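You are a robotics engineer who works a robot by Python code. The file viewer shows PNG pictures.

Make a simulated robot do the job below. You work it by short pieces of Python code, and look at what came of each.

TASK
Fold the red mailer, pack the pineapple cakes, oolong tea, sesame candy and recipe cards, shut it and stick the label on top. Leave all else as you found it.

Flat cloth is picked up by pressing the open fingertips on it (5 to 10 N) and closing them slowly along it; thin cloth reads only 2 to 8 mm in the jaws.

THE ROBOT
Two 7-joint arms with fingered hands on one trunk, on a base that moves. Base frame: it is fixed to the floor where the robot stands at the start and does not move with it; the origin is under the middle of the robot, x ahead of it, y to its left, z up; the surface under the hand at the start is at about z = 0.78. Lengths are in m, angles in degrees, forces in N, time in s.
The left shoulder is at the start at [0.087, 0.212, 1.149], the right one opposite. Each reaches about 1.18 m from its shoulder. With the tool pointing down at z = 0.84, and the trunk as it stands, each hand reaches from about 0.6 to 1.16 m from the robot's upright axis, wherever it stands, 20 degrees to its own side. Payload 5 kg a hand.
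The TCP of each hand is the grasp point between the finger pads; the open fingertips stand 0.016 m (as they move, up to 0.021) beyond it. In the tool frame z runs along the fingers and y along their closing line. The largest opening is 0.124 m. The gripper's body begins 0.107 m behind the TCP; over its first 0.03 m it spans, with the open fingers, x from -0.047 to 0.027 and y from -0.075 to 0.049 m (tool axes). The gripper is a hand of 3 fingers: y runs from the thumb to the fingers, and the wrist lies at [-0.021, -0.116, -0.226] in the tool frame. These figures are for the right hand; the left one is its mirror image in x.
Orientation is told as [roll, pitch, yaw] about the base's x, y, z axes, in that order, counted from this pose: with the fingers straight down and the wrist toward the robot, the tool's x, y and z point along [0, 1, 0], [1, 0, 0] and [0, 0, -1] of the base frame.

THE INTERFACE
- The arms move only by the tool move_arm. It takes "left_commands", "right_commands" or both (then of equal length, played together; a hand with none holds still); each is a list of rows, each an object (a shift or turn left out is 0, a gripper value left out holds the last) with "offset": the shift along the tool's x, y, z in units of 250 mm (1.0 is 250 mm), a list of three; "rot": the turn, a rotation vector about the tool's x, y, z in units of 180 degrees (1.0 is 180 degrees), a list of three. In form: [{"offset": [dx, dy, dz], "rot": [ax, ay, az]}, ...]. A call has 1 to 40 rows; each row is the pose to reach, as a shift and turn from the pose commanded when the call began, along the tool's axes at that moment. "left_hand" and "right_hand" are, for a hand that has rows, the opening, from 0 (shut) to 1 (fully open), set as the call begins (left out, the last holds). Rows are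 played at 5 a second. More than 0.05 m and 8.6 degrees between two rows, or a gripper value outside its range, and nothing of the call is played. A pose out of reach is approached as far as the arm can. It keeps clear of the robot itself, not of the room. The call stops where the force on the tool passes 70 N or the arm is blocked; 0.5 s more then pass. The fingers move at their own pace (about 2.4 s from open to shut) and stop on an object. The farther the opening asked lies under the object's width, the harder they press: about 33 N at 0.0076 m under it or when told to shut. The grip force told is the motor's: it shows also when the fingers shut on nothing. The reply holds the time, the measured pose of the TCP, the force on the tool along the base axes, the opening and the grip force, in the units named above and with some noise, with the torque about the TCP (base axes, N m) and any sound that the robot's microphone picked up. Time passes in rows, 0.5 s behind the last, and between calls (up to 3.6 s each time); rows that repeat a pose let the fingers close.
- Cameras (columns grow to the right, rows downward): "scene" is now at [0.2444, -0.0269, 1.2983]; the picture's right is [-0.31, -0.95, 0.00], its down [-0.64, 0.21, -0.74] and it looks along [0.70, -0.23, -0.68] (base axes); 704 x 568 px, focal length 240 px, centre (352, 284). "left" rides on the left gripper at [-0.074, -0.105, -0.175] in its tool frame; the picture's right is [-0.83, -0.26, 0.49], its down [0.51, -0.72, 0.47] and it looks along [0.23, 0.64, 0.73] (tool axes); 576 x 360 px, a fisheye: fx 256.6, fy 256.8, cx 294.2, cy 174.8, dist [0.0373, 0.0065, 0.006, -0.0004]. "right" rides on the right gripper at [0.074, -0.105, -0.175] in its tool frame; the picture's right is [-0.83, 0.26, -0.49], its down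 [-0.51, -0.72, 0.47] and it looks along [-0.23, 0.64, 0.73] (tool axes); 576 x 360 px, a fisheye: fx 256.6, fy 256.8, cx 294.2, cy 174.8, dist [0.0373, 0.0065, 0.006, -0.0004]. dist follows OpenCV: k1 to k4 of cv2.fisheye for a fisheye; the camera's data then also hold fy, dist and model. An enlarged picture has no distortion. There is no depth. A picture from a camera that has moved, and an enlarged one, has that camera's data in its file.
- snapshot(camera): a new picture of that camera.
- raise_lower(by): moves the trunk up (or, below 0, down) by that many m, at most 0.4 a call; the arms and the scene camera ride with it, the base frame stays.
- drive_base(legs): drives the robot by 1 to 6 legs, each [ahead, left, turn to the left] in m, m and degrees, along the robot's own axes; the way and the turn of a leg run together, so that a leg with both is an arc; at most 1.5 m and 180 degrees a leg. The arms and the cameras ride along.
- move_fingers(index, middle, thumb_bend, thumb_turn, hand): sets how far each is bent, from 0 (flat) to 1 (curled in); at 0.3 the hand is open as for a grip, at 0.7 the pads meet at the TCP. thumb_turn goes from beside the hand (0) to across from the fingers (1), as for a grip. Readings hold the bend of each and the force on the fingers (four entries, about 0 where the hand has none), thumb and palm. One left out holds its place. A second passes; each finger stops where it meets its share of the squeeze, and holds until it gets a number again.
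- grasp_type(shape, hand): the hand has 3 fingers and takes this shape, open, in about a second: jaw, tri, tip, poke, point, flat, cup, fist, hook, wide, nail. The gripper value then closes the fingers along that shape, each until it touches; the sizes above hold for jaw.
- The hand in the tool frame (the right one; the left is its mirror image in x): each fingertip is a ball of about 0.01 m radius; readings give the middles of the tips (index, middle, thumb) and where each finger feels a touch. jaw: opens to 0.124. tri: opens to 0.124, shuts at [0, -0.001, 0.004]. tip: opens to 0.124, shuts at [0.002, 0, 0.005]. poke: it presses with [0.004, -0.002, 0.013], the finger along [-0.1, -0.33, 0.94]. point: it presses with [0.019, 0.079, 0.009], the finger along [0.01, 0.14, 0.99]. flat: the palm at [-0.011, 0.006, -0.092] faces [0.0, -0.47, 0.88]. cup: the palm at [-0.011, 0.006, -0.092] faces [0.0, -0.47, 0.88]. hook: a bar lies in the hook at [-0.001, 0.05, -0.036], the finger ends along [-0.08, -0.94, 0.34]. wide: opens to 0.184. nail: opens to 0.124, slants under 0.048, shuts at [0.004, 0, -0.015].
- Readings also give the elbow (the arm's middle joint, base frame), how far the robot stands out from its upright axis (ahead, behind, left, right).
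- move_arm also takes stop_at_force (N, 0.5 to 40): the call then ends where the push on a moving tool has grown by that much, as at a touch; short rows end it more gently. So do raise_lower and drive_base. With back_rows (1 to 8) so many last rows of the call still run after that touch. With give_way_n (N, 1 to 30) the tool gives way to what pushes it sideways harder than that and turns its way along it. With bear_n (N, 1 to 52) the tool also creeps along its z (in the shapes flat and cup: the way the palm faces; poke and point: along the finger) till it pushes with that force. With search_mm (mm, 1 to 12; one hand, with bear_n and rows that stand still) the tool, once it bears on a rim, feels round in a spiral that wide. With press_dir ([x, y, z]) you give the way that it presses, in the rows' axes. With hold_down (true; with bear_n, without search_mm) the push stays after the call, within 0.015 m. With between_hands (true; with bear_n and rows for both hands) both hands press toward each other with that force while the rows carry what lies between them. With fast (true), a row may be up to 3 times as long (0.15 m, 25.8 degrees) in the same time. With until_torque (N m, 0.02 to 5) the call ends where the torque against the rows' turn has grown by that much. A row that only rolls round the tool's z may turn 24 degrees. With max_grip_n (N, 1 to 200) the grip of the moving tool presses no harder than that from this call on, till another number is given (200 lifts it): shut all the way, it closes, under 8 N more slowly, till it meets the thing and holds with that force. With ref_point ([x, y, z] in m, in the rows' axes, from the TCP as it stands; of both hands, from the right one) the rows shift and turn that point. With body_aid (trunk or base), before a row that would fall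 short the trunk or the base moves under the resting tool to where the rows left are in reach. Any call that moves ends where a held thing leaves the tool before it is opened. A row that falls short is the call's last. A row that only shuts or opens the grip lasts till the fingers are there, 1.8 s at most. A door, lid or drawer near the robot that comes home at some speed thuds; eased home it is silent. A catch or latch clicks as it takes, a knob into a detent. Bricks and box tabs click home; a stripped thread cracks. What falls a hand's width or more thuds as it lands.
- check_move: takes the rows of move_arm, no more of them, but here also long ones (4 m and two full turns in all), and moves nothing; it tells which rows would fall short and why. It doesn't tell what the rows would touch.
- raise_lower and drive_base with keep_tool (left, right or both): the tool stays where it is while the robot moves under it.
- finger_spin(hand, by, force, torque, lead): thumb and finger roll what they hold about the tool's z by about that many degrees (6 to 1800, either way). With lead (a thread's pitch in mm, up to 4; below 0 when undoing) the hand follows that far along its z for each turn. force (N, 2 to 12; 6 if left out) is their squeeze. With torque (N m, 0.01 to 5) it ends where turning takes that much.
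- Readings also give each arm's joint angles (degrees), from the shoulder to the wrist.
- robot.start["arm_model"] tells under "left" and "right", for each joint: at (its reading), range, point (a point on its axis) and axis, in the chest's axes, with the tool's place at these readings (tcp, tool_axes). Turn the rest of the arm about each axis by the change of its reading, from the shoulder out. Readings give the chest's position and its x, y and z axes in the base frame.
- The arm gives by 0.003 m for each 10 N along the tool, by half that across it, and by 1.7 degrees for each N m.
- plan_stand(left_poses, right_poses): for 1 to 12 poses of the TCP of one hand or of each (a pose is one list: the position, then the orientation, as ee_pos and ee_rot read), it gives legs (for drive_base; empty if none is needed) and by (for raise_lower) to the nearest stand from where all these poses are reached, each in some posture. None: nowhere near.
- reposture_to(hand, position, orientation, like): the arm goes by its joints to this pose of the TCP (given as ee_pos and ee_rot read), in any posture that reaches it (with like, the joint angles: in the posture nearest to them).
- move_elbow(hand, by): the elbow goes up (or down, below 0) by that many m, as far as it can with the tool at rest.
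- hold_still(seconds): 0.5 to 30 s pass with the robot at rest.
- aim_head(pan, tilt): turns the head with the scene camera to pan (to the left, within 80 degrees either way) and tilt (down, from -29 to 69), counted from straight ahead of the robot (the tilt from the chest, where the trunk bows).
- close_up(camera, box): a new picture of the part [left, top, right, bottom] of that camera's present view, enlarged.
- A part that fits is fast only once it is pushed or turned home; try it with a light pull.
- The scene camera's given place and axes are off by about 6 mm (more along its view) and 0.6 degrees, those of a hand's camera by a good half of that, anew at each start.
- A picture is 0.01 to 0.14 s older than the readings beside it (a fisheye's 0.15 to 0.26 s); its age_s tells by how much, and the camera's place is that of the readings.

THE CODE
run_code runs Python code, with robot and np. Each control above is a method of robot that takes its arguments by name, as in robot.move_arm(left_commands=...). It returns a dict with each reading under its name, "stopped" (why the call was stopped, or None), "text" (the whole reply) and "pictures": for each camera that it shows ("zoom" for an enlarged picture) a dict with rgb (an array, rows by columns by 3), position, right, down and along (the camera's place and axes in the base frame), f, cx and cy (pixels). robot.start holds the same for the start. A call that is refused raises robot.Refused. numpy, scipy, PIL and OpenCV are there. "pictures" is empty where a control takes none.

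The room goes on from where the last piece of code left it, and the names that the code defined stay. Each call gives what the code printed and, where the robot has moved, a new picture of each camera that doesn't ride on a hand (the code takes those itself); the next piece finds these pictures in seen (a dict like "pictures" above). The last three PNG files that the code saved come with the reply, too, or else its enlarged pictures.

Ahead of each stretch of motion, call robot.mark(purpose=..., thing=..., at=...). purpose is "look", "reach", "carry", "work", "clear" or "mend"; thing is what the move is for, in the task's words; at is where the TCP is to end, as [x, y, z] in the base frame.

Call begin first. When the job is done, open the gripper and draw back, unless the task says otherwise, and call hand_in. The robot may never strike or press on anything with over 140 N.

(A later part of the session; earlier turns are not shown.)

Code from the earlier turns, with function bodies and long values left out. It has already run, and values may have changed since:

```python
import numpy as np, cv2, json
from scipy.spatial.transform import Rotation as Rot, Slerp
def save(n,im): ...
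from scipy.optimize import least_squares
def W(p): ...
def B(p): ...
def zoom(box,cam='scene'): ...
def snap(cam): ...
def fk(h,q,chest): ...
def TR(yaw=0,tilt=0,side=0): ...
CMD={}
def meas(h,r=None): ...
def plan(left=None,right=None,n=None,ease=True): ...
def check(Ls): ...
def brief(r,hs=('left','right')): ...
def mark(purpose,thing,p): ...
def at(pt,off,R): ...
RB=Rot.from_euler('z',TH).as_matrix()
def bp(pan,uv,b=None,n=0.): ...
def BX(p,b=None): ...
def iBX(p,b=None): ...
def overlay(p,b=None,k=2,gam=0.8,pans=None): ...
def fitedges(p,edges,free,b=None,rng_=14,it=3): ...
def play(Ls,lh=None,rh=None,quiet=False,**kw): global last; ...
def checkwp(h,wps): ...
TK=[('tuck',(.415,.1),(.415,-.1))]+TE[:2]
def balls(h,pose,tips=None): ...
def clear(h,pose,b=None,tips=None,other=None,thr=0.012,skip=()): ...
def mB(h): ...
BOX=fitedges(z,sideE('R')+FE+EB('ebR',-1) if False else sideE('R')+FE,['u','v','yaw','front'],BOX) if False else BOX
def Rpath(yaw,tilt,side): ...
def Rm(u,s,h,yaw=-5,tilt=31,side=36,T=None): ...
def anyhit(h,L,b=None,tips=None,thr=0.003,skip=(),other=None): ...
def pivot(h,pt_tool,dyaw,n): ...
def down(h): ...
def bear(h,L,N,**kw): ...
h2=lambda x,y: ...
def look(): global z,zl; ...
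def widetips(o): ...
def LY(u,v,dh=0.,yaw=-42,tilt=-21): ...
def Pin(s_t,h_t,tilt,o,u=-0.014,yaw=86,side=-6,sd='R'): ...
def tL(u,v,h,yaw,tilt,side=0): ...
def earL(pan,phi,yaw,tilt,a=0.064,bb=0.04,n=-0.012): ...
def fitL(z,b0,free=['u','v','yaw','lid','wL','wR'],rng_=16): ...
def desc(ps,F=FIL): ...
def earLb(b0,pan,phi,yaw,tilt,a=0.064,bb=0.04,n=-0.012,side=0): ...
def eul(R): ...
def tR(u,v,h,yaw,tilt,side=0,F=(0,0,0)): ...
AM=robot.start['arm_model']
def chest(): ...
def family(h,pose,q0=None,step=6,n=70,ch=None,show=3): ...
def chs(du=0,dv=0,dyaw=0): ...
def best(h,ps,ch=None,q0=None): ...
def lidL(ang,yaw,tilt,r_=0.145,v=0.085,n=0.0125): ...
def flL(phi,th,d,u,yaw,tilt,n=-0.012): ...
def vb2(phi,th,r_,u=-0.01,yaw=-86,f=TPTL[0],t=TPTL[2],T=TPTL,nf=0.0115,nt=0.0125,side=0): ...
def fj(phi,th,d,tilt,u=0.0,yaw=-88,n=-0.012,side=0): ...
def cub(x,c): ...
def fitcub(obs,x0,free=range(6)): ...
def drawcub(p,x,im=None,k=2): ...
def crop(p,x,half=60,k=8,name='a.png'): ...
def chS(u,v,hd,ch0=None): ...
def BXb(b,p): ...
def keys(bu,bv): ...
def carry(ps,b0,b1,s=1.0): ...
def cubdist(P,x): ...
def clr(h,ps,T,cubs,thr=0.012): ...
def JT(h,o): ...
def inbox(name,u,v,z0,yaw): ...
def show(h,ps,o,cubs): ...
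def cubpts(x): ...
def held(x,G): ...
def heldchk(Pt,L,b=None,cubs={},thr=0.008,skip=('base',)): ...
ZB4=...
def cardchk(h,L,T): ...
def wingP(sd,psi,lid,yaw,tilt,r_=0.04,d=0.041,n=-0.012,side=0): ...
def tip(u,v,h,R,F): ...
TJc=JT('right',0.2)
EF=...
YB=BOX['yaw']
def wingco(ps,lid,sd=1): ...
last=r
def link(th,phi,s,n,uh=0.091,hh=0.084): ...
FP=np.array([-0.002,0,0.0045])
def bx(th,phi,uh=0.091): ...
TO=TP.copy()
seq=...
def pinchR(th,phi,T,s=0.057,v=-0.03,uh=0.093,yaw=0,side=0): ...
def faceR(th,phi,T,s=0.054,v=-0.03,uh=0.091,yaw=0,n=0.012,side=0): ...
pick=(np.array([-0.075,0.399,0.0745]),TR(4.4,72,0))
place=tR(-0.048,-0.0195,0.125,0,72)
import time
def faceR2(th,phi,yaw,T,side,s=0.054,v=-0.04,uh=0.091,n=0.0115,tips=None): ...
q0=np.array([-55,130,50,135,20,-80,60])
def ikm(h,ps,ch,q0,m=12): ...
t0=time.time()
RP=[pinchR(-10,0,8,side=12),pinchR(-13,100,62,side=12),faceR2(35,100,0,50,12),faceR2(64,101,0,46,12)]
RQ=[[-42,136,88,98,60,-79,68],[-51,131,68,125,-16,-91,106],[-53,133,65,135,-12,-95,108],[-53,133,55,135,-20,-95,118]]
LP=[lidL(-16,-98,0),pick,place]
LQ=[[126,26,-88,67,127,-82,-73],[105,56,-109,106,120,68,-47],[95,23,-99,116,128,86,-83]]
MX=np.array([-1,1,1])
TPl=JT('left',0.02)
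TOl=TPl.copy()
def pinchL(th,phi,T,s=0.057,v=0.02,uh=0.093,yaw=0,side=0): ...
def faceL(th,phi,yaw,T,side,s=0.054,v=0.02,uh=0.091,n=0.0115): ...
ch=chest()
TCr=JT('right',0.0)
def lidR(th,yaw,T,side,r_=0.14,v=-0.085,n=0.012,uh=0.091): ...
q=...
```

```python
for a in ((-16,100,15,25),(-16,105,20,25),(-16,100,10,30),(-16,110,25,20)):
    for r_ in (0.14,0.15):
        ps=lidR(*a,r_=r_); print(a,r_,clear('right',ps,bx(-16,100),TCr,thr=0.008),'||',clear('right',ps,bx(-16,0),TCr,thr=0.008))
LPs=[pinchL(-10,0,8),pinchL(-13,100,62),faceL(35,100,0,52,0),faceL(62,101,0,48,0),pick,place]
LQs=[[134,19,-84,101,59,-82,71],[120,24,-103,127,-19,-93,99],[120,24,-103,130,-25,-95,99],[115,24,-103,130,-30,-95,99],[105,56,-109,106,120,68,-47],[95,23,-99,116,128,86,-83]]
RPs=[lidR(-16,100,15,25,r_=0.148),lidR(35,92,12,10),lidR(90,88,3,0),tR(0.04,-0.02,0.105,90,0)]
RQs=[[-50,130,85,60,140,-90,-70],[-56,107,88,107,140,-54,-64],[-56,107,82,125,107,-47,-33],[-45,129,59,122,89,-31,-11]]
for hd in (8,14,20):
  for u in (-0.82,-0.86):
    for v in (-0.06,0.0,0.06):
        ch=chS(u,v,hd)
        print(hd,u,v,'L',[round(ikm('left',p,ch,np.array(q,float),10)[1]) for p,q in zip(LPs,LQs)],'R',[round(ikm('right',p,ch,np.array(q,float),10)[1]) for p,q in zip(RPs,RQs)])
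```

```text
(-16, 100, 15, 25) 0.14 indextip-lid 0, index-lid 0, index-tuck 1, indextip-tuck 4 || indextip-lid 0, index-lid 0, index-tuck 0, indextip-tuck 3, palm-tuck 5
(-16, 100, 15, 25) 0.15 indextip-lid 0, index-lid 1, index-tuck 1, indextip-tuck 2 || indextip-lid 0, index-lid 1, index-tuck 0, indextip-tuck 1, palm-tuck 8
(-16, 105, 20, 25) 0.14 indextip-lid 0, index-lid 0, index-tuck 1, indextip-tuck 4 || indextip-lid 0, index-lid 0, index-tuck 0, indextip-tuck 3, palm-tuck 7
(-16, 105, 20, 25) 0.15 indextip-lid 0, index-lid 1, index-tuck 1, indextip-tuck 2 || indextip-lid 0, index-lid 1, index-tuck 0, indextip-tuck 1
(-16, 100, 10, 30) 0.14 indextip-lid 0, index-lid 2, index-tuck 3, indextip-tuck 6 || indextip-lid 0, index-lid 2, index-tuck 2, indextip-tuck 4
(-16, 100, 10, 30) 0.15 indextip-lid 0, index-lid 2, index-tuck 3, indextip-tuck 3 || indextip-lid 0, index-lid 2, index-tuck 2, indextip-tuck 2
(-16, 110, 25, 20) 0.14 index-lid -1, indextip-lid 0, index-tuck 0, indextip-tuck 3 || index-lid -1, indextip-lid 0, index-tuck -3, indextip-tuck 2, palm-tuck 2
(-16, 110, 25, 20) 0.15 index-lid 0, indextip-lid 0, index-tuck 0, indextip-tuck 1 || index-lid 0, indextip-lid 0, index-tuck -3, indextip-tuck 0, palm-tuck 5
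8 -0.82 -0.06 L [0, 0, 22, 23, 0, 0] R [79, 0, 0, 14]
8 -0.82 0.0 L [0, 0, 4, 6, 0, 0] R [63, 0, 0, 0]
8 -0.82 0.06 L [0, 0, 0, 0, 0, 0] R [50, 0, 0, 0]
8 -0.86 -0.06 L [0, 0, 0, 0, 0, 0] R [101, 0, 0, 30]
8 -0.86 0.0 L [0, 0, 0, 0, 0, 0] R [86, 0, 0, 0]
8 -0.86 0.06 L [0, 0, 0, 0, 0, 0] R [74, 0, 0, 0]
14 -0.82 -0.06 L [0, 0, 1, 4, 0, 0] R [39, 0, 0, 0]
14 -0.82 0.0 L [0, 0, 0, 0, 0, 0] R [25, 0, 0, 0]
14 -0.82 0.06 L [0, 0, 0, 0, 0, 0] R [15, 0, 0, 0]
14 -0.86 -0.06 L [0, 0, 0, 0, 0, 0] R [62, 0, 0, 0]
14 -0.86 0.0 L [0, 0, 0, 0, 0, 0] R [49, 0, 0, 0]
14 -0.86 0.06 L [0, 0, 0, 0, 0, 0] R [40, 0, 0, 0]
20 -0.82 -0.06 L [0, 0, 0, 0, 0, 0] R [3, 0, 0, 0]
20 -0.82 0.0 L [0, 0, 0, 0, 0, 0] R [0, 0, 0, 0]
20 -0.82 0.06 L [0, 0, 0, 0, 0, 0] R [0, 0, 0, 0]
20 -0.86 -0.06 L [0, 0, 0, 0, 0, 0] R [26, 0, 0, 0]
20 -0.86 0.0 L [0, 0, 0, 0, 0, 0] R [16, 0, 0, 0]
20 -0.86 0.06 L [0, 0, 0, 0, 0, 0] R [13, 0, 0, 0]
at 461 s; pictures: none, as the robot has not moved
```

```python
BOX.update(u=-0.0869,v=0.0177,yaw=-0.7); YB=BOX['yaw']
print(iBX(B(CMD['left'][0])),eul(CMD['left'][1]),iBX(B(CMD['right'][0])),eul(CMD['right'][1]),iBX(B(meas('right')[0])))
wl=[tR(0.025,0.205,0.145,-56,-3),tR(-0.005,0.205,0.20,-48,0),tR(0.01,0.15,0.30,-28,4),tR(0.07,0.06,0.365,-8,8),tR(0.105,0.025,0.37,0,8)]
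wr=[tR(-0.047,0.048,0.075,89,0,-4),tR(-0.05,0.02,0.135,89,0,-4),tR(-0.055,-0.10,0.175,90,3,-2),tR(-0.03,-0.21,0.205,93,8,5),tR(0.05,-0.235,0.225,96,12,12)]
Ls=plan(left=wl,right=wr,n=15)
TL45=JT('left',0.45); Tnow=np.array(last['left_fingertips'])
for i in range(len(Ls['left'])):
    pl=(B(Ls['left'][i][0]),Ls['left'][i][1]); pr=(B(Ls['right'][i][0]),Ls['right'][i][1]); b_=dict(BOX,lid=-12,wL=90,wR=94)
    print(i,np.round(iBX(pl[0]),3),np.round(iBX(pr[0]),3),'L:',clear('left',pl,b_,TL45,thr=0.012),'|',clear('left',pl,b_,Tnow,thr=0.005) if i<9 else '','R:',clear('right',pr,b_,TJc,other=balls('left',pl,Tnow if i<9 else TL45),thr=0.012))
print(check(Ls))
```

```text
[0.05501842 0.19106131 0.12070371] [-55.8  -4.    0. ] [-0.04810315  0.05237407  0.0136    ] [88.4  0.  -4. ] [-0.04902742  0.04848232  0.0197    ]
0 [0.044 0.197 0.128] [-0.048  0.052  0.03 ] L: index-wL 10 | indextip-lid 4, index-wL -12 R: middle-spL 10, middle-inL 9
1 [0.024 0.205 0.146] [-0.047  0.049  0.063] L:  | index-wL -12 R: 
2 [0.006 0.207 0.17 ] [-0.047  0.043  0.095] L:  | index-wL -10, indextip-wL 4 R: 
3 [-0.005  0.206  0.196] [-0.049  0.028  0.126] L:  | index-wL 4, indextip-wL 5 R: 
4 [-0.005  0.199  0.222] [-0.051  0.007  0.144] L:  |  R: 
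5 [-0.002  0.187  0.247] [-0.053 -0.022  0.155] L:  |  R: 
6 [0.002 0.171 0.272] [-0.055 -0.057  0.164] L:  |  R: 
7 [0.008 0.155 0.294] [-0.055 -0.091  0.172] L:  |  R: 
8 [0.015 0.138 0.313] [-0.054 -0.124  0.181] L:  |  R: 
9 [0.027 0.119 0.331] [-0.05  -0.162  0.19 ] L:  |  R: 
10 [0.041 0.097 0.347] [-0.043 -0.195  0.198] L:  |  R: 
11 [0.057 0.076 0.36 ] [-0.027 -0.211  0.206] L:  |  R: 
12 [0.074 0.055 0.366] [-0.002 -0.22   0.214] L:  |  R: 
13 [0.094 0.035 0.369] [ 0.031 -0.23   0.221] L:  |  R: 
14 [0.105 0.025 0.37 ] [ 0.05  -0.235  0.225] L:  |  R: 
every row is in reach
left fingertips at the last pose, as now bent (base frame): [[0.849, -0.066, 1.19], [0.719, -0.05, 1.219], [0.718, -0.065, 1.144]]
right fingertips at the last pose, as now bent (base frame): [[0.738, -0.313, 1.003], [0.758, -0.3, 0.999], [0.757, -0.346, 0.995]]
at 461 s; pictures: scene
```

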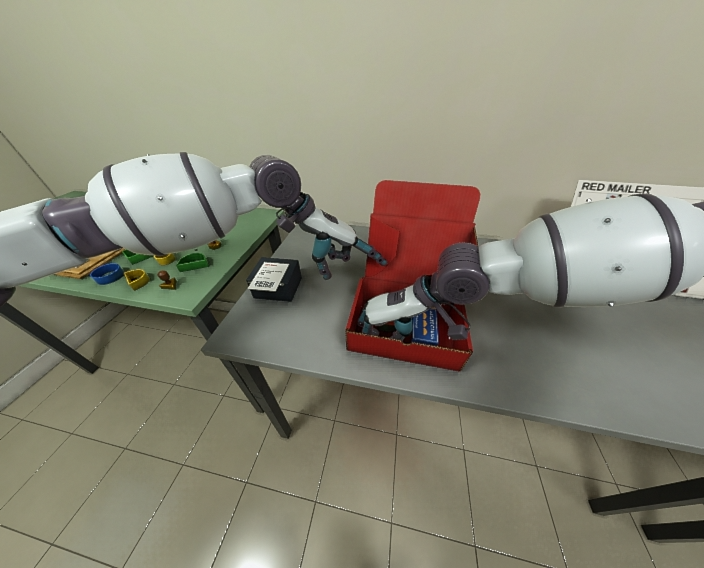

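```python
Lr=plan(right=wr,n=13)['right']; Ls={'left':plan(left=wl,n=15)['left'],'right':[CMD['right']]*2+Lr}
print(len(Ls['left']),len(Ls['right']))
n=max(len(x) for x in Ls.values())
for h in Ls: Ls[h]=Ls[h]+[Ls[h][-1]]*(n-len(Ls[h]))
t=check(Ls); assert t.startswith('every'),t
mark('reach','red mailer (tuck flap and lid)',wl[-1][0])
r=play(Ls,lh=0.45,rh=0.0)
z=zoom(ZB4)
```

```text
15 15
t 461.7 stopped: stopped in row 4 (right hand): the held thing left the tool; the commanded pose is now the measured one
left tcp [-0.0596  0.2216  0.1465] err [-0.078   0.1802 -0.2235] F [-0.7 -0.1 -0.6] gap 0.055 grip 0.0 ff [0.0, 0.0, 0.0, 0.1, 0.0, 0.1] q [119, 47, -83, 108, 94, -60, -9]
    tips [[-0.0466, 0.1858, 0.1403], [-0.0272, 0.198, 0.1399], [-0.0808, 0.2543, 0.1443]] elbow [-0.41  0.63  0.34]
right tcp [-0.1328  0.0687  0.0179] err [-0.093   0.2866 -0.2071] F [ 0.5 -1.   2.2] gap 0.0141 grip 13.8 ff [0.0, 0.1, 0.0, 0.1, 0.1, 0.0] q [-41, 131, 54, 123, 86, -27, -6]
    tips [[-0.1416, 0.0783, 0.0156], [-0.1162, 0.0812, 0.0162], [-0.1338, 0.0632, 0.0185]] elbow [-0.22 -0.44  0.44]
  > left joints allow a turn about the tool's z of: [170.0, -170.0]
  > right joints allow a turn about the tool's z of: [0.0, 0.0]
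  > stopped in row 4 (right hand): the held thing left the tool; the commanded pose is now the measured one
at 462 s; pictures: scene, 748_zoom.png
```

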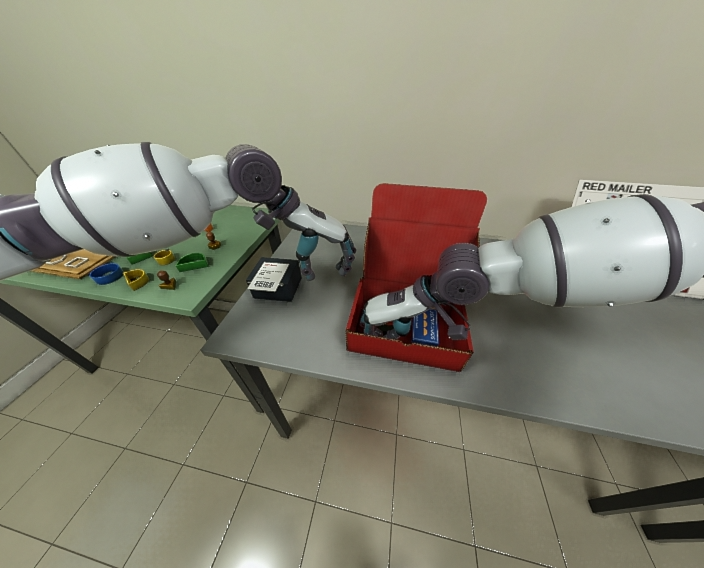

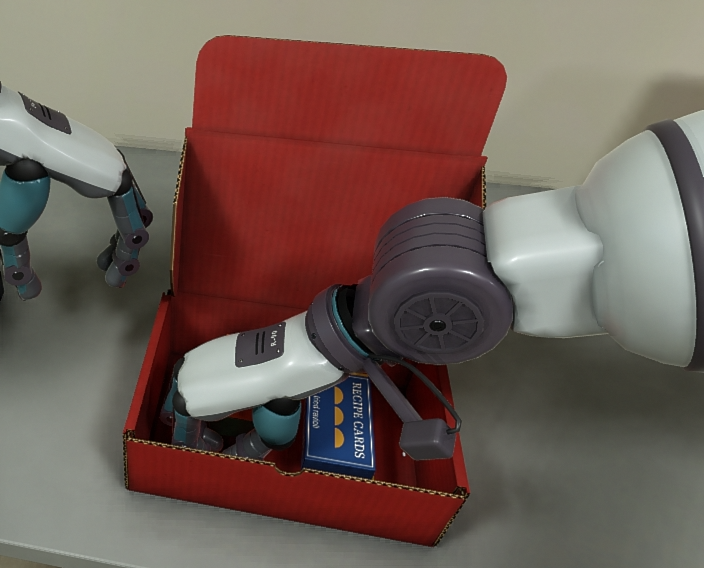

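```python
Ls=plan(left=wl[1:],right=wr,n=13)
t=check(Ls); assert t.startswith('every'),t
mark('reach','red mailer (tuck flap and lid)',wl[-1][0])
r=play(Ls)
z=zoom(ZB4)
```

```text
t 465.4 stopped: None
left tcp [0.0166 0.0415 0.3699] err [-0.0018  0.0001 -0.0001] F [0.3 0.  0. ] gap 0.0551 grip 0.1 ff [0.0, 0.1, 0.1, 0.0, 0.1, 0.0] q [140, 21, -83, 103, 66, -84, 71]
    tips [[0.0549, 0.0335, 0.3706], [0.0534, 0.0562, 0.3708], [-0.0213, 0.0415, 0.3609]] elbow [-0.29  0.47  0.5 ]
right tcp [-0.0378 -0.2184  0.2268] err [ 0.002  -0.0005  0.0018] F [-0.9  0.1  0. ] gap 0.0 grip 14.3 ff [0.0, 0.0, 0.0, 0.1, 0.1, 0.0] q [-32, 108, 64, 94, 147, -78, -68]
    tips [[-0.0484, -0.2115, 0.2259], [-0.0242, -0.2117, 0.2212], [-0.0381, -0.2224, 0.2232]] elbow [-0.35 -0.57  0.42]
  > left joints allow a turn about the tool's z of: [210.0, -140.0]
  > right joints allow a turn about the tool's z of: [240.0, -110.0]
at 466 s; pictures: scene, 752_zoom.png
```

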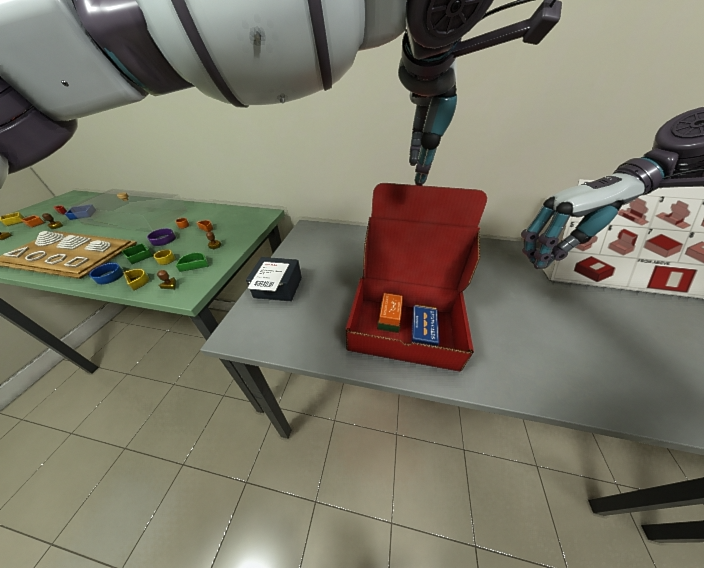

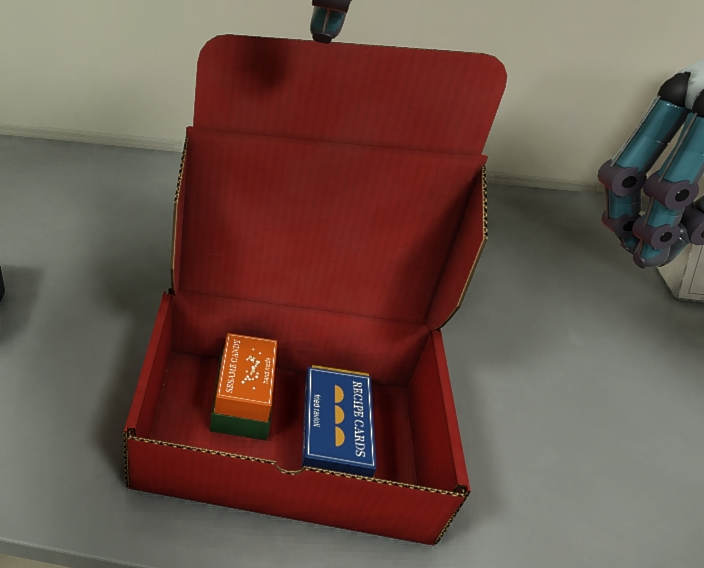

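```python
EW=[('wL',(0.243,0.193),(0.306,0.193)),('wR',(0.243,-0.193),(0.306,-0.193)),('wR',(0.306,-0.193),(0.332,-0.12)),('wL',(0.306,0.193),(0.332,0.12))]
bb=fitedges(z,EF[:4]+EF[6:]+EW,['u','v','yaw','lid','tuck','wL','wR'],dict(BOX,lid=-5,wL=90,wR=92),rng_=16)
save('o1.png',overlay(z,bb))
zc=zoom([540,175,704,307]); save('c1.png',cv2.resize(zc['rgb'],None,fx=1.8,fy=1.8,interpolation=cv2.INTER_CUBIC))
```

```text
{'u': -0.0871, 'v': 0.0185, 'yaw': -1.148, 'lid': -6.8282, 'tuck': -2.7326, 'wL': 95.136, 'wR': 95.5414} 81 of 90 med px 0.44
at 467 s; pictures: o1.png, c1.png
```

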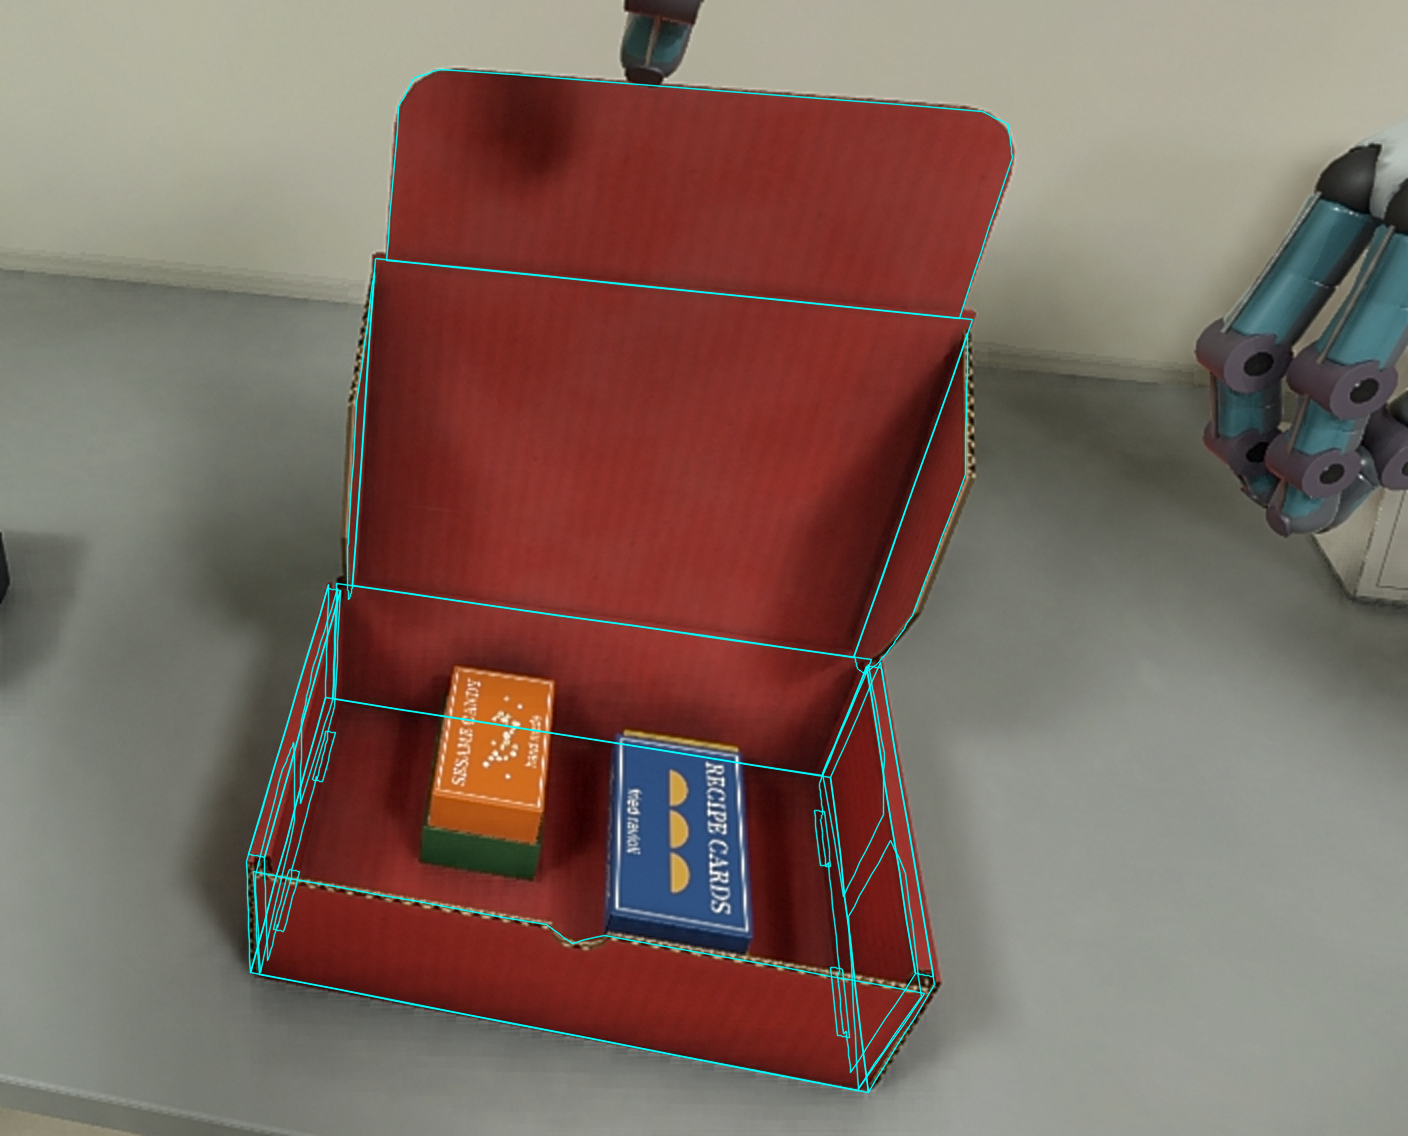

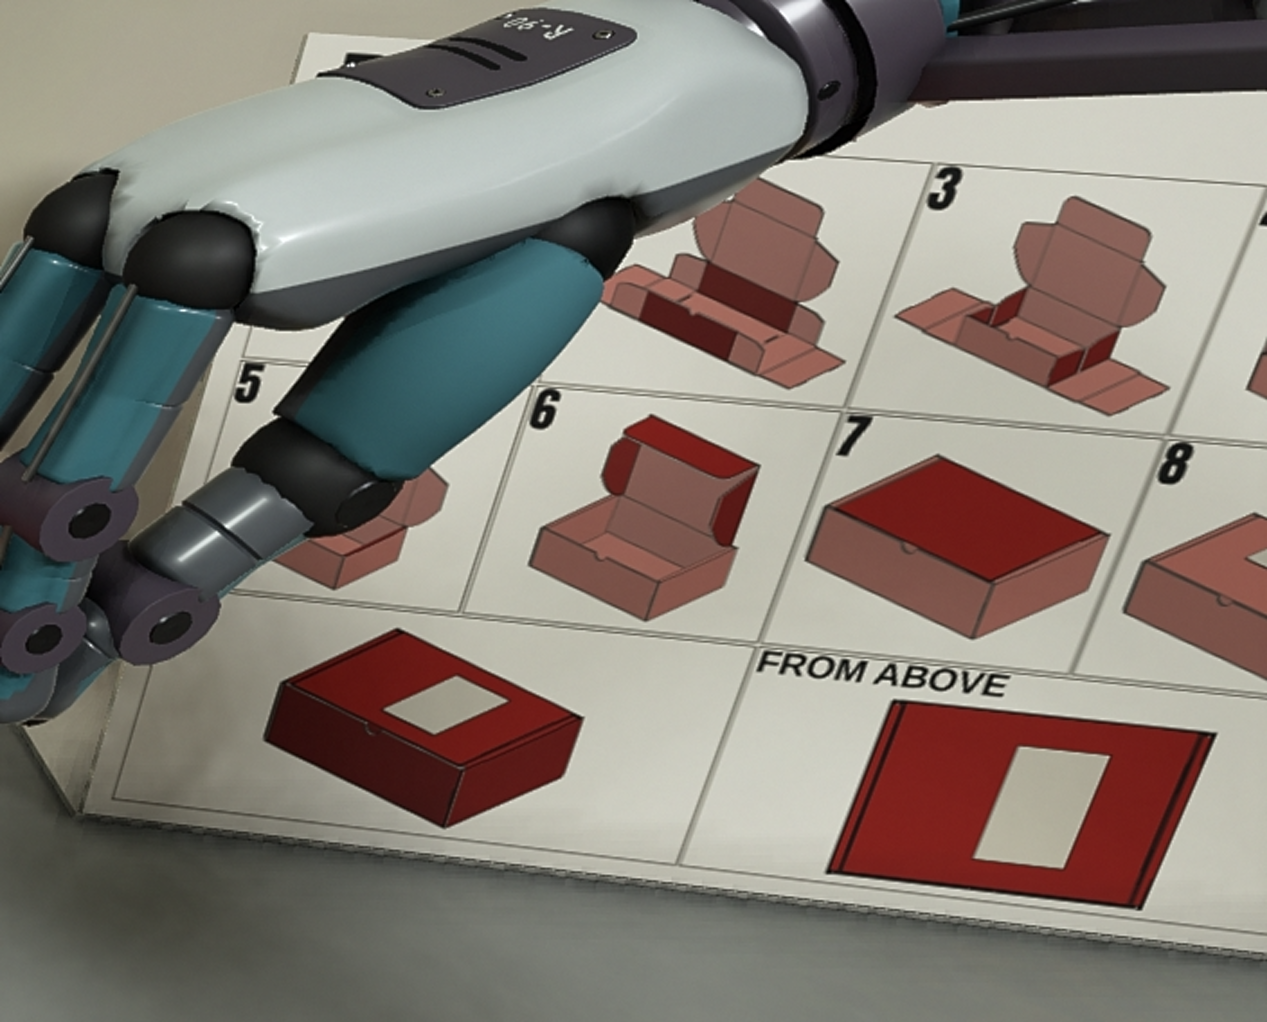

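```python
BOX.update(u=bb['u'],v=bb['v'],yaw=-1.0,lid=bb['lid'],tuck=bb['tuck'],wL=92,wR=93); YB=BOX['yaw']
mark('reach','red mailer (room for both arms to shut it)',B(CMD['left'][0]))
r=robot.drive_base(legs=[[-0.088,0.026,8.4]],keep_tool='both'); last=r; brief(r)
print(r['robot x, y, heading'],B(np.r_[r['robot x, y, heading'][:2],0]))
for h in CMD: CMD[h]=meas(h); print(eul(CMD[h][1]))
save('s.png',snap('scene')['rgb'])
```

```text
t 470.1 stopped: None
left tcp [0.0187 0.0429 0.37  ] err [ 0.0003  0.0015 -0.    ] F [-0.1 -0.2  0.8] gap 0.0551 grip 0.0 ff [0.1, 0.0, 0.0, 0.1, 0.0, 0.0] q [139, 5, -83, 81, 66, -76, 59]
    tips [[0.057, 0.035, 0.3708], [0.0554, 0.0577, 0.371], [-0.0192, 0.0428, 0.3609]] elbow [-0.38  0.42  0.49]
right tcp [-0.0363 -0.2168  0.2253] err [0.0034 0.0011 0.0003] F [ 0.3  0.5 -0.1] gap 0.0 grip 13.8 ff [0.1, 0.1, 0.0, 0.1, 0.1, 0.0] q [-31, 106, 62, 80, 147, -84, -72]
    tips [[-0.047, -0.2099, 0.2244], [-0.0222, -0.2105, 0.2192], [-0.0358, -0.2201, 0.221]] elbow [-0.37 -0.52  0.42]
[-0.0701, -0.2834, 34.5] [-0.82907521  0.02083802 -0.78      ]
[-0.6  7.9  0.2]
[95.4 12.  11.6]
at 470 s; pictures: scene, s.png
```

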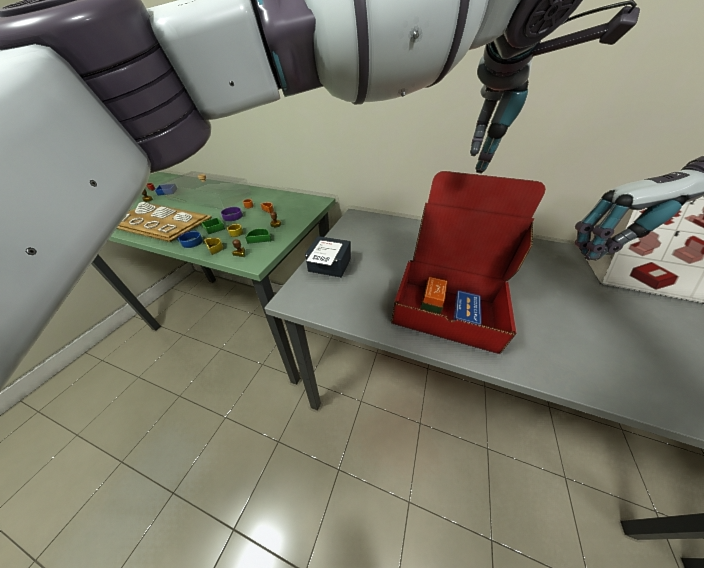

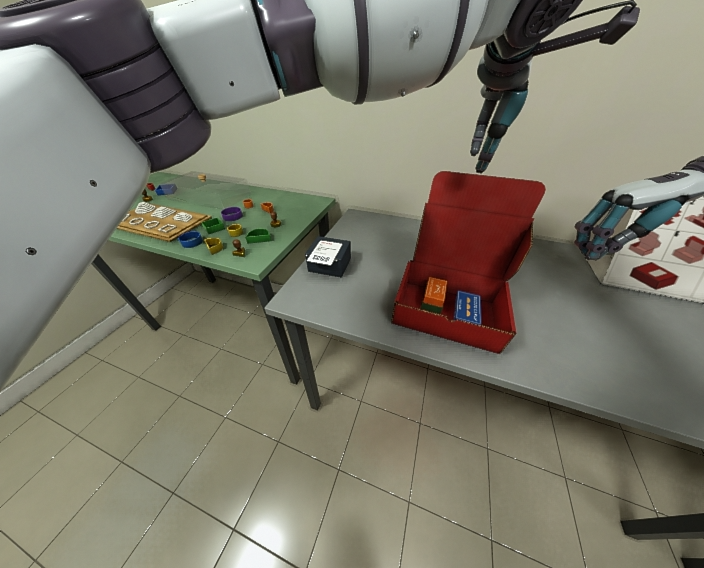

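```python
ZB5=[360,160,580,370]
z=zoom(ZB5); bb=fitedges(z,EF[:4]+EF[6:],['u','v','yaw','lid','tuck'],BOX,rng_=16)
zr=snap('right'); zl=snap('left')
save('o1.png',overlay(z,bb,k=1)); save('o2.png',overlay(zr,bb,k=2,pans=['lid','tuck','wR','back','outR','front'])); save('o3.png',overlay(zl,bb,k=2,pans=['lid','tuck','wR','wL','back']))
for b_ in (BOX,bb): print(iBX(bp('tuck',(0.415,0.02),b_)),iBX(bp('tuck',(0.338,0.02),b_)))
```

```text
{'u': -0.0867, 'v': 0.0157, 'yaw': 0.0143, 'lid': -6.5471, 'tuck': -2.8787} 53 of 54 med px 0.71
[0.12310017 0.02       0.32694056] [0.10964877 0.02       0.2511246 ]
[0.12223529 0.0194628  0.32707516] [0.10896464 0.01922785 0.25122771]
at 473 s; pictures: o1.png, o2.png, o3.png
```

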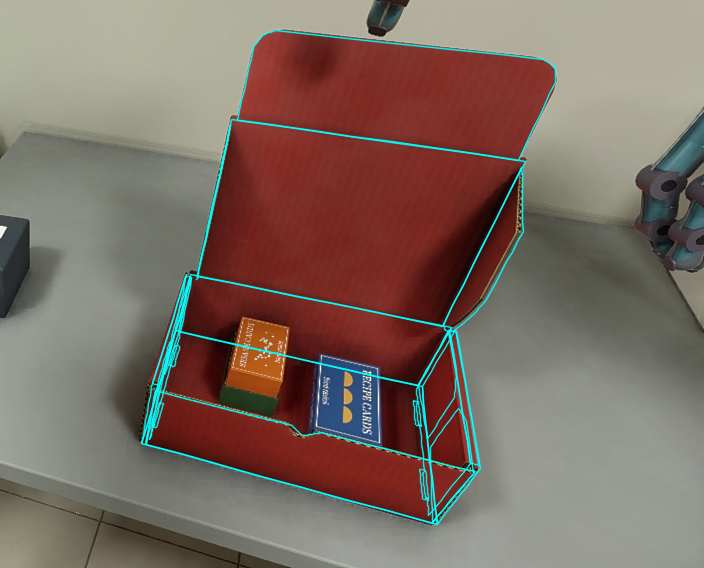

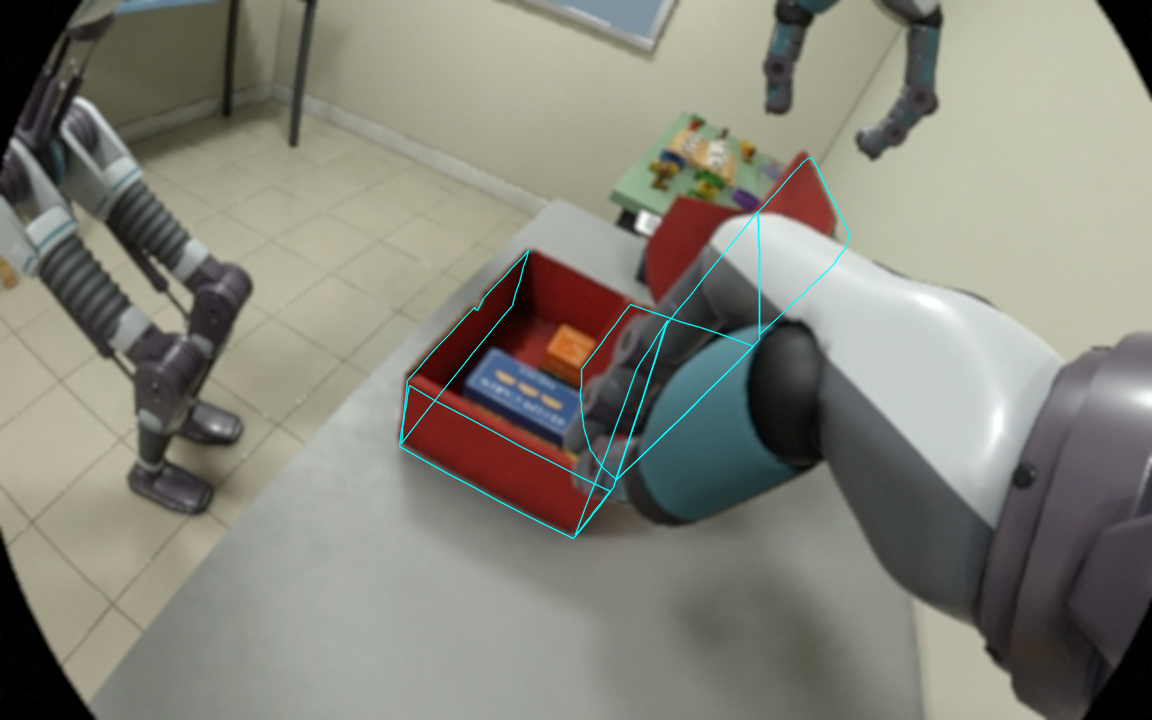

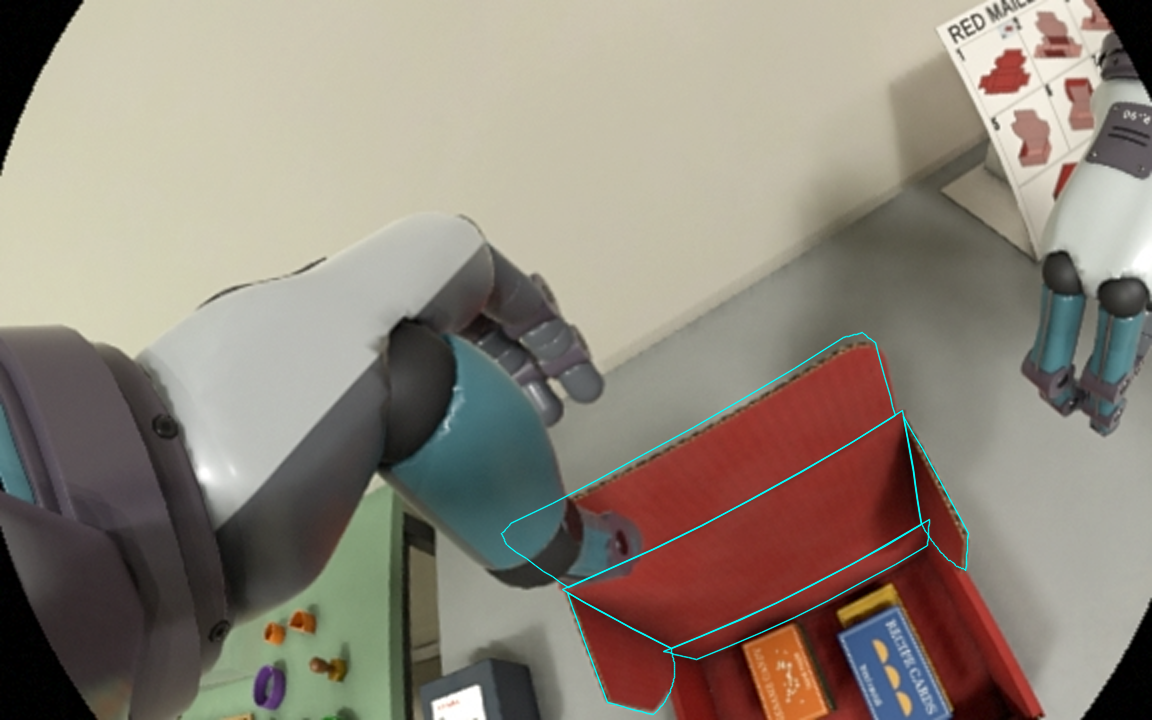

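```python
BOX.update(u=-0.087,v=0.017,yaw=-0.6); YB=BOX['yaw']
ch=chest(); V0=0.025
fold=[(-6.5,0,10,0.089),(-8,20,28,0.090),(-10,45,45,0.091),(-11,72,57,0.092),(-11,101,65,0.092)]
PF=[pinchL(th,ph,T,v=V0,uh=uh) for th,ph,T,uh in fold]
fol=[(-11,101,64),(10,100,60),(35,100,54),(60,102,49)]
PG=[faceL(th,ph,0,T,0,v=V0) for th,ph,T in fol]
RW=lidR(-11,100,15,25,r_=0.145,v=-0.092,n=0.030)
lr=[(-11,100,15,25),(10,97,14,18),(35,93,12,10),(60,90,10,3),(90,88,4,0)]
PR_=[lidR(*a,r_=0.145,v=-0.088) for a in lr]
q=np.array(last['left_joint angles'],float)
for ps,(th,ph,*_) in list(zip(PF,fold))+list(zip(PG,fol)):
    q,e=ikm('left',ps,ch,q,m=8); print('L',th,ph,np.round(iBX(ps[0]),4),np.round(q).astype(int).tolist(),round(e))
q=np.array(last['right_joint angles'],float)
for ps,a,pl in zip([RW]+PR_,[lr[0]]+lr,[PF[0]]+PG+[PG[-1]]):
    q,e=ikm('right',ps,ch,q,m=8); print('R',a,np.round(iBX(ps[0]),4),np.round(q).astype(int).tolist(),round(e),clear('right',ps,bx(a[0],0 if ps is RW else 100),TCr,other=balls('left',pl,TOl),thr=0.03 if ps is RW else 0.012))
print(checkwp('left',PF+PG)); print(checkwp('right',[tR(0.14,-0.2,0.23,98,14,20),RW]+PR_))
```

```text
L -6.5 0 [0.1137 0.023  0.312 ] [135, 5, -86, 84, 60, -72, 63] 0
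L -8 20 [0.0994 0.023  0.3101] [134, 10, -90, 98, 37, -70, 80] 0
L -10 45 [0.0843 0.023  0.2993] [135, 12, -100, 107, 14, -72, 99] 0
L -11 72 [0.0704 0.023  0.279 ] [131, 12, -104, 111, -5, -79, 105] 0
L -11 101 [0.063  0.023  0.2508] [126, 11, -107, 111, -19, -83, 109] 0
L -11 101 [0.0596 0.025  0.2525] [126, 12, -107, 111, -17, -83, 108] 0
L 10 100 [-0.0028  0.025   0.2346] [126, 13, -108, 120, -14, -89, 106] 0
L 35 100 [-0.0624  0.025   0.1854] [123, 14, -109, 127, -12, -94, 105] 0
L 60 102 [-0.0933  0.025   0.115 ] [117, 14, -112, 128, -14, -95, 105] 0
R (-11, 100, 15, 25) [ 0.1591 -0.1002  0.2191] [-50, 135, 75, 42, 156, -102, -73] 0 indextip-lid 18, index-lid 20, thumbtip-lid 30, index-tuck 20, indextip-tuck 21
R (-11, 100, 15, 25) [ 0.1414 -0.0962  0.2226] [-49, 132, 75, 49, 156, -99, -71] 0 indextip-lid 0, index-lid 2, thumbtip-lid 12, index-tuck 3, indextip-tuck 4
R (10, 97, 14, 18) [ 0.088  -0.0971  0.2287] [-45, 119, 76, 73, 150, -83, -65] 0 indextip-lid 0, index-lid 7, thumbtip-lid 8, index-tuck 9, indextip-tuck 9
R (35, 93, 12, 10) [ 0.0269 -0.098   0.211 ] [-45, 108, 80, 94, 140, -69, -57] 0 indextip-lid 0, thumbtip-lid 4, thumbtip-wR 9
R (60, 90, 10, 3) [-0.0203 -0.0986  0.1697] [-45, 100, 78, 108, 129, -57, -52] 0 indextip-lid 0, thumbtip-lid 0, middletip-lid 10, thumbtip-wR 6
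R (90, 88, 4, 0) [-0.0536 -0.0773  0.1008] [-45, 101, 72, 116, 115, -49, -42] 0 thumbtip-lid -1, indextip-lid 0, middletip-lid 0, indextip-tuck 9
every row is in reach
every row is in reach
at 475 s; pictures: scene
```

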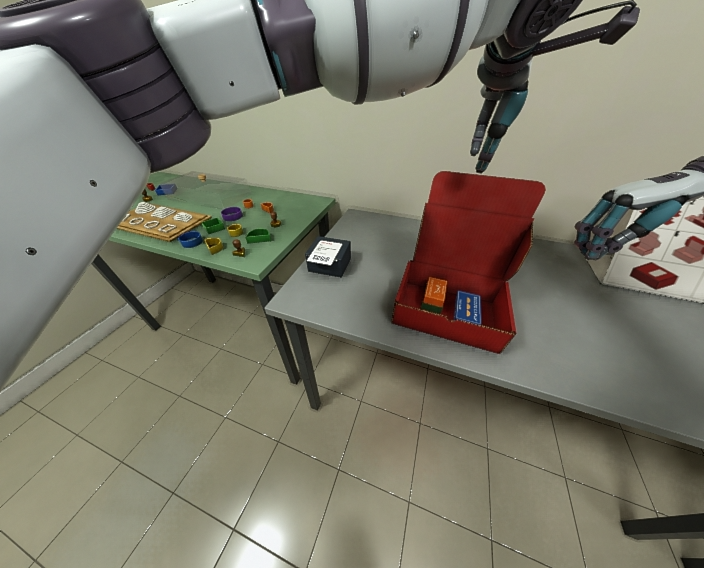

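```python
Ls=plan(left=[tR(0.115,0.023,0.345,0,9),PF[0]],n=4)
mark('reach','red mailer (tuck flap)',PF[0][0])
r=play(Ls,lh=0.28,quiet=True)
r=play({'left':[CMD['left']]*2},lh=0.0,max_grip_n=10)
print(r['left_fingertips'])
z=zoom(ZB5); zr=snap('right'); save('o2.png',cv2.resize(zr['rgb'],None,fx=2,fy=2,interpolation=cv2.INTER_CUBIC)); save('o1.png',z['rgb'])
```

```text
t 479.4 stopped: None
left tcp [0.0253 0.0387 0.3116] err [-0.0017 -0.0001 -0.0004] F [-0.9 -0.4 -0.5] gap 0.0 grip 9.7 ff [5.8, 2.1, 0.1, 0.0, 7.8, 0.0] q [135, 5, -86, 84, 60, -72, 64]
    tips [[0.033, 0.0293, 0.3076], [0.0345, 0.0546, 0.3089], [0.0139, 0.0387, 0.3067]] elbow [-0.38  0.42  0.46]
  > left_mean force: [-0.2, 0.1, 0.05]
  > left_touch: [[-0.0092, -0.0003, 0.0031], [0.0163, -0.0003, 0.0019], [-0.0002, -0.0042, 0.0052]]
  > right_mean force: [0.04, 0.04, -0.21]
  > left joints allow a turn about the tool's z of: [130.0, -100.0]
[[-0.0093, 0.007, 0.0053], [0.016, 0.0084, 0.0042], [-0.0002, -0.012, 0.0028]]
at 480 s; pictures: scene, o2.png, o1.png
```

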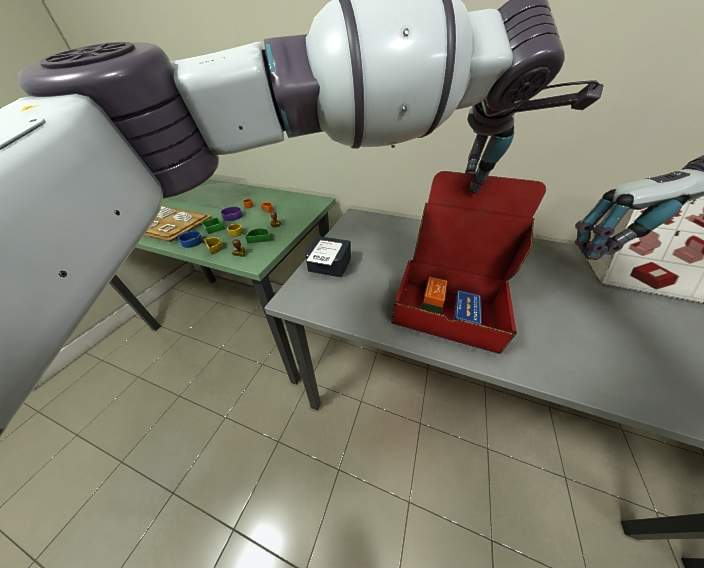

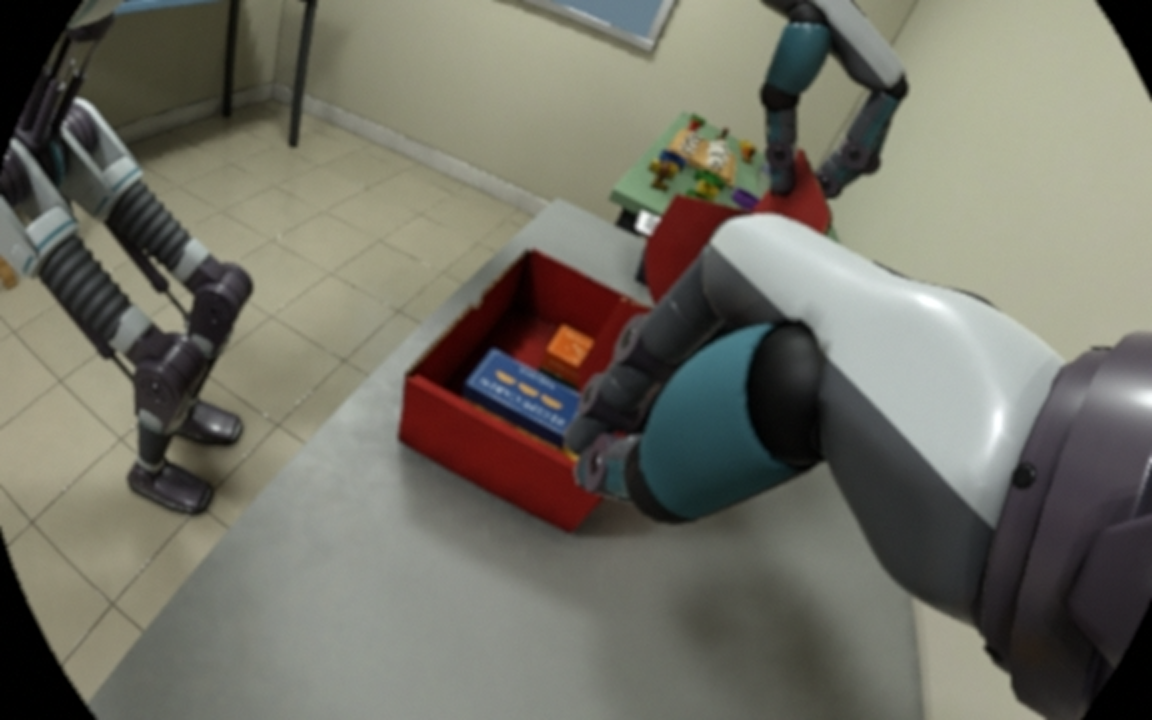

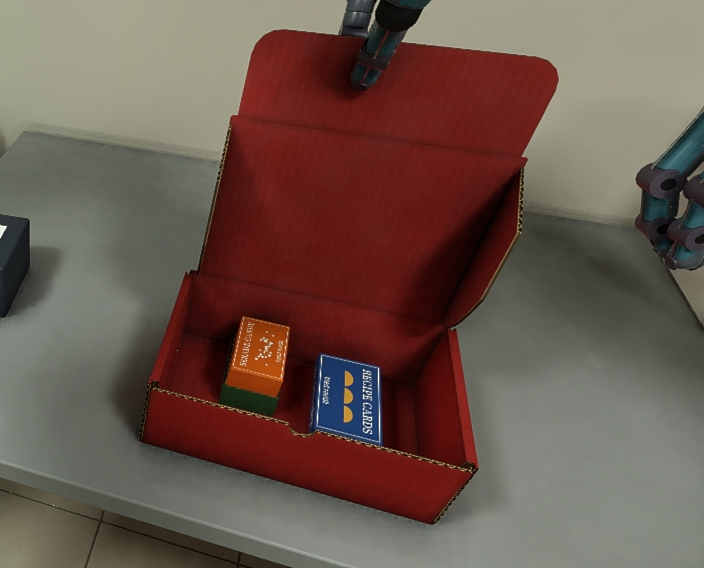

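```python
wl=[pinchL(-7,8,20,v=V0,uh=0.089),PF[1],PF[2]]
wr=[tR(0.125,-0.215,0.228,98,14,18),tR(0.162,-0.16,0.222,100,15,24),RW]
Ls=plan(left=wl,right=wr,n=10)
for i,(p,R) in enumerate(Ls['right']):
    c=clear('right',(B(p),R),bx(-11,10),TCr,other=balls('left',(B(Ls['left'][i][0]),Ls['left'][i][1])),thr=0.018)
    if c: print(i,c)
t=check(Ls); assert t.startswith('every'),t
mark('work','red mailer (fold the tuck flap)',PF[-1][0])
r=play(Ls)
print(r['left_fingertips'])
z=zoom(ZB5); bb=fitedges(z,EF[:1]+EF[6:]+EW+TK[1:],['u','v','yaw','lid','tuck'],dict(BOX,lid=-10,tuck=45),rng_=20); save('o1.png',overlay(z,bb,k=2,pans=['lid','tuck','front','back']))
```

```text
9 indextip-lid 18
t 485.0 stopped: None
left tcp [-0.0058  0.04    0.3067] err [-0.0033  0.0009  0.0074] F [-0.9  0.8 11.9] gap 0.0 grip 10.5 ff [10.4, 4.1, 0.1, 0.0, 11.5, 0.1] q [130, 13, -94, 108, 12, -74, 92]
    tips [[0.005, 0.0308, 0.3092], [0.0044, 0.0554, 0.3087], [-0.0104, 0.0403, 0.2972]] elbow [-0.4   0.48  0.41]
right tcp [ 0.0737 -0.0832  0.2185] err [ 0.0027  0.0016 -0.0006] F [0.8 0.4 0.6] gap 0.0 grip 14.3 ff [0.0, 0.0, 0.0, 0.0, 0.0, 0.0] q [-49, 136, 73, 40, 158, -103, -74]
    tips [[0.0635, -0.0769, 0.2183], [0.0845, -0.0739, 0.2095], [0.0736, -0.0875, 0.2139]] elbow [-0.22 -0.31  0.4 ]
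  > left_touch: [[-0.009, 0.0016, 0.0022], [0.0154, 0.0015, 0.0021], [0.0004, -0.002, 0.006]]
  > left joints allow a turn about the tool's z of: [360.0, -100.0]
  > right joints allow a turn about the tool's z of: [190.0, -10.0]
[[-0.0091, 0.0094, 0.006], [0.0155, 0.0086, 0.0056], [0.0003, -0.01, 0.0034]]
{'u': -0.0854, 'v': 0.0151, 'yaw': -0.3086, 'lid': -13.1163, 'tuck': 55.2506} 54 of 81 med px 0.63
at 485 s; pictures: scene, o1.png
```

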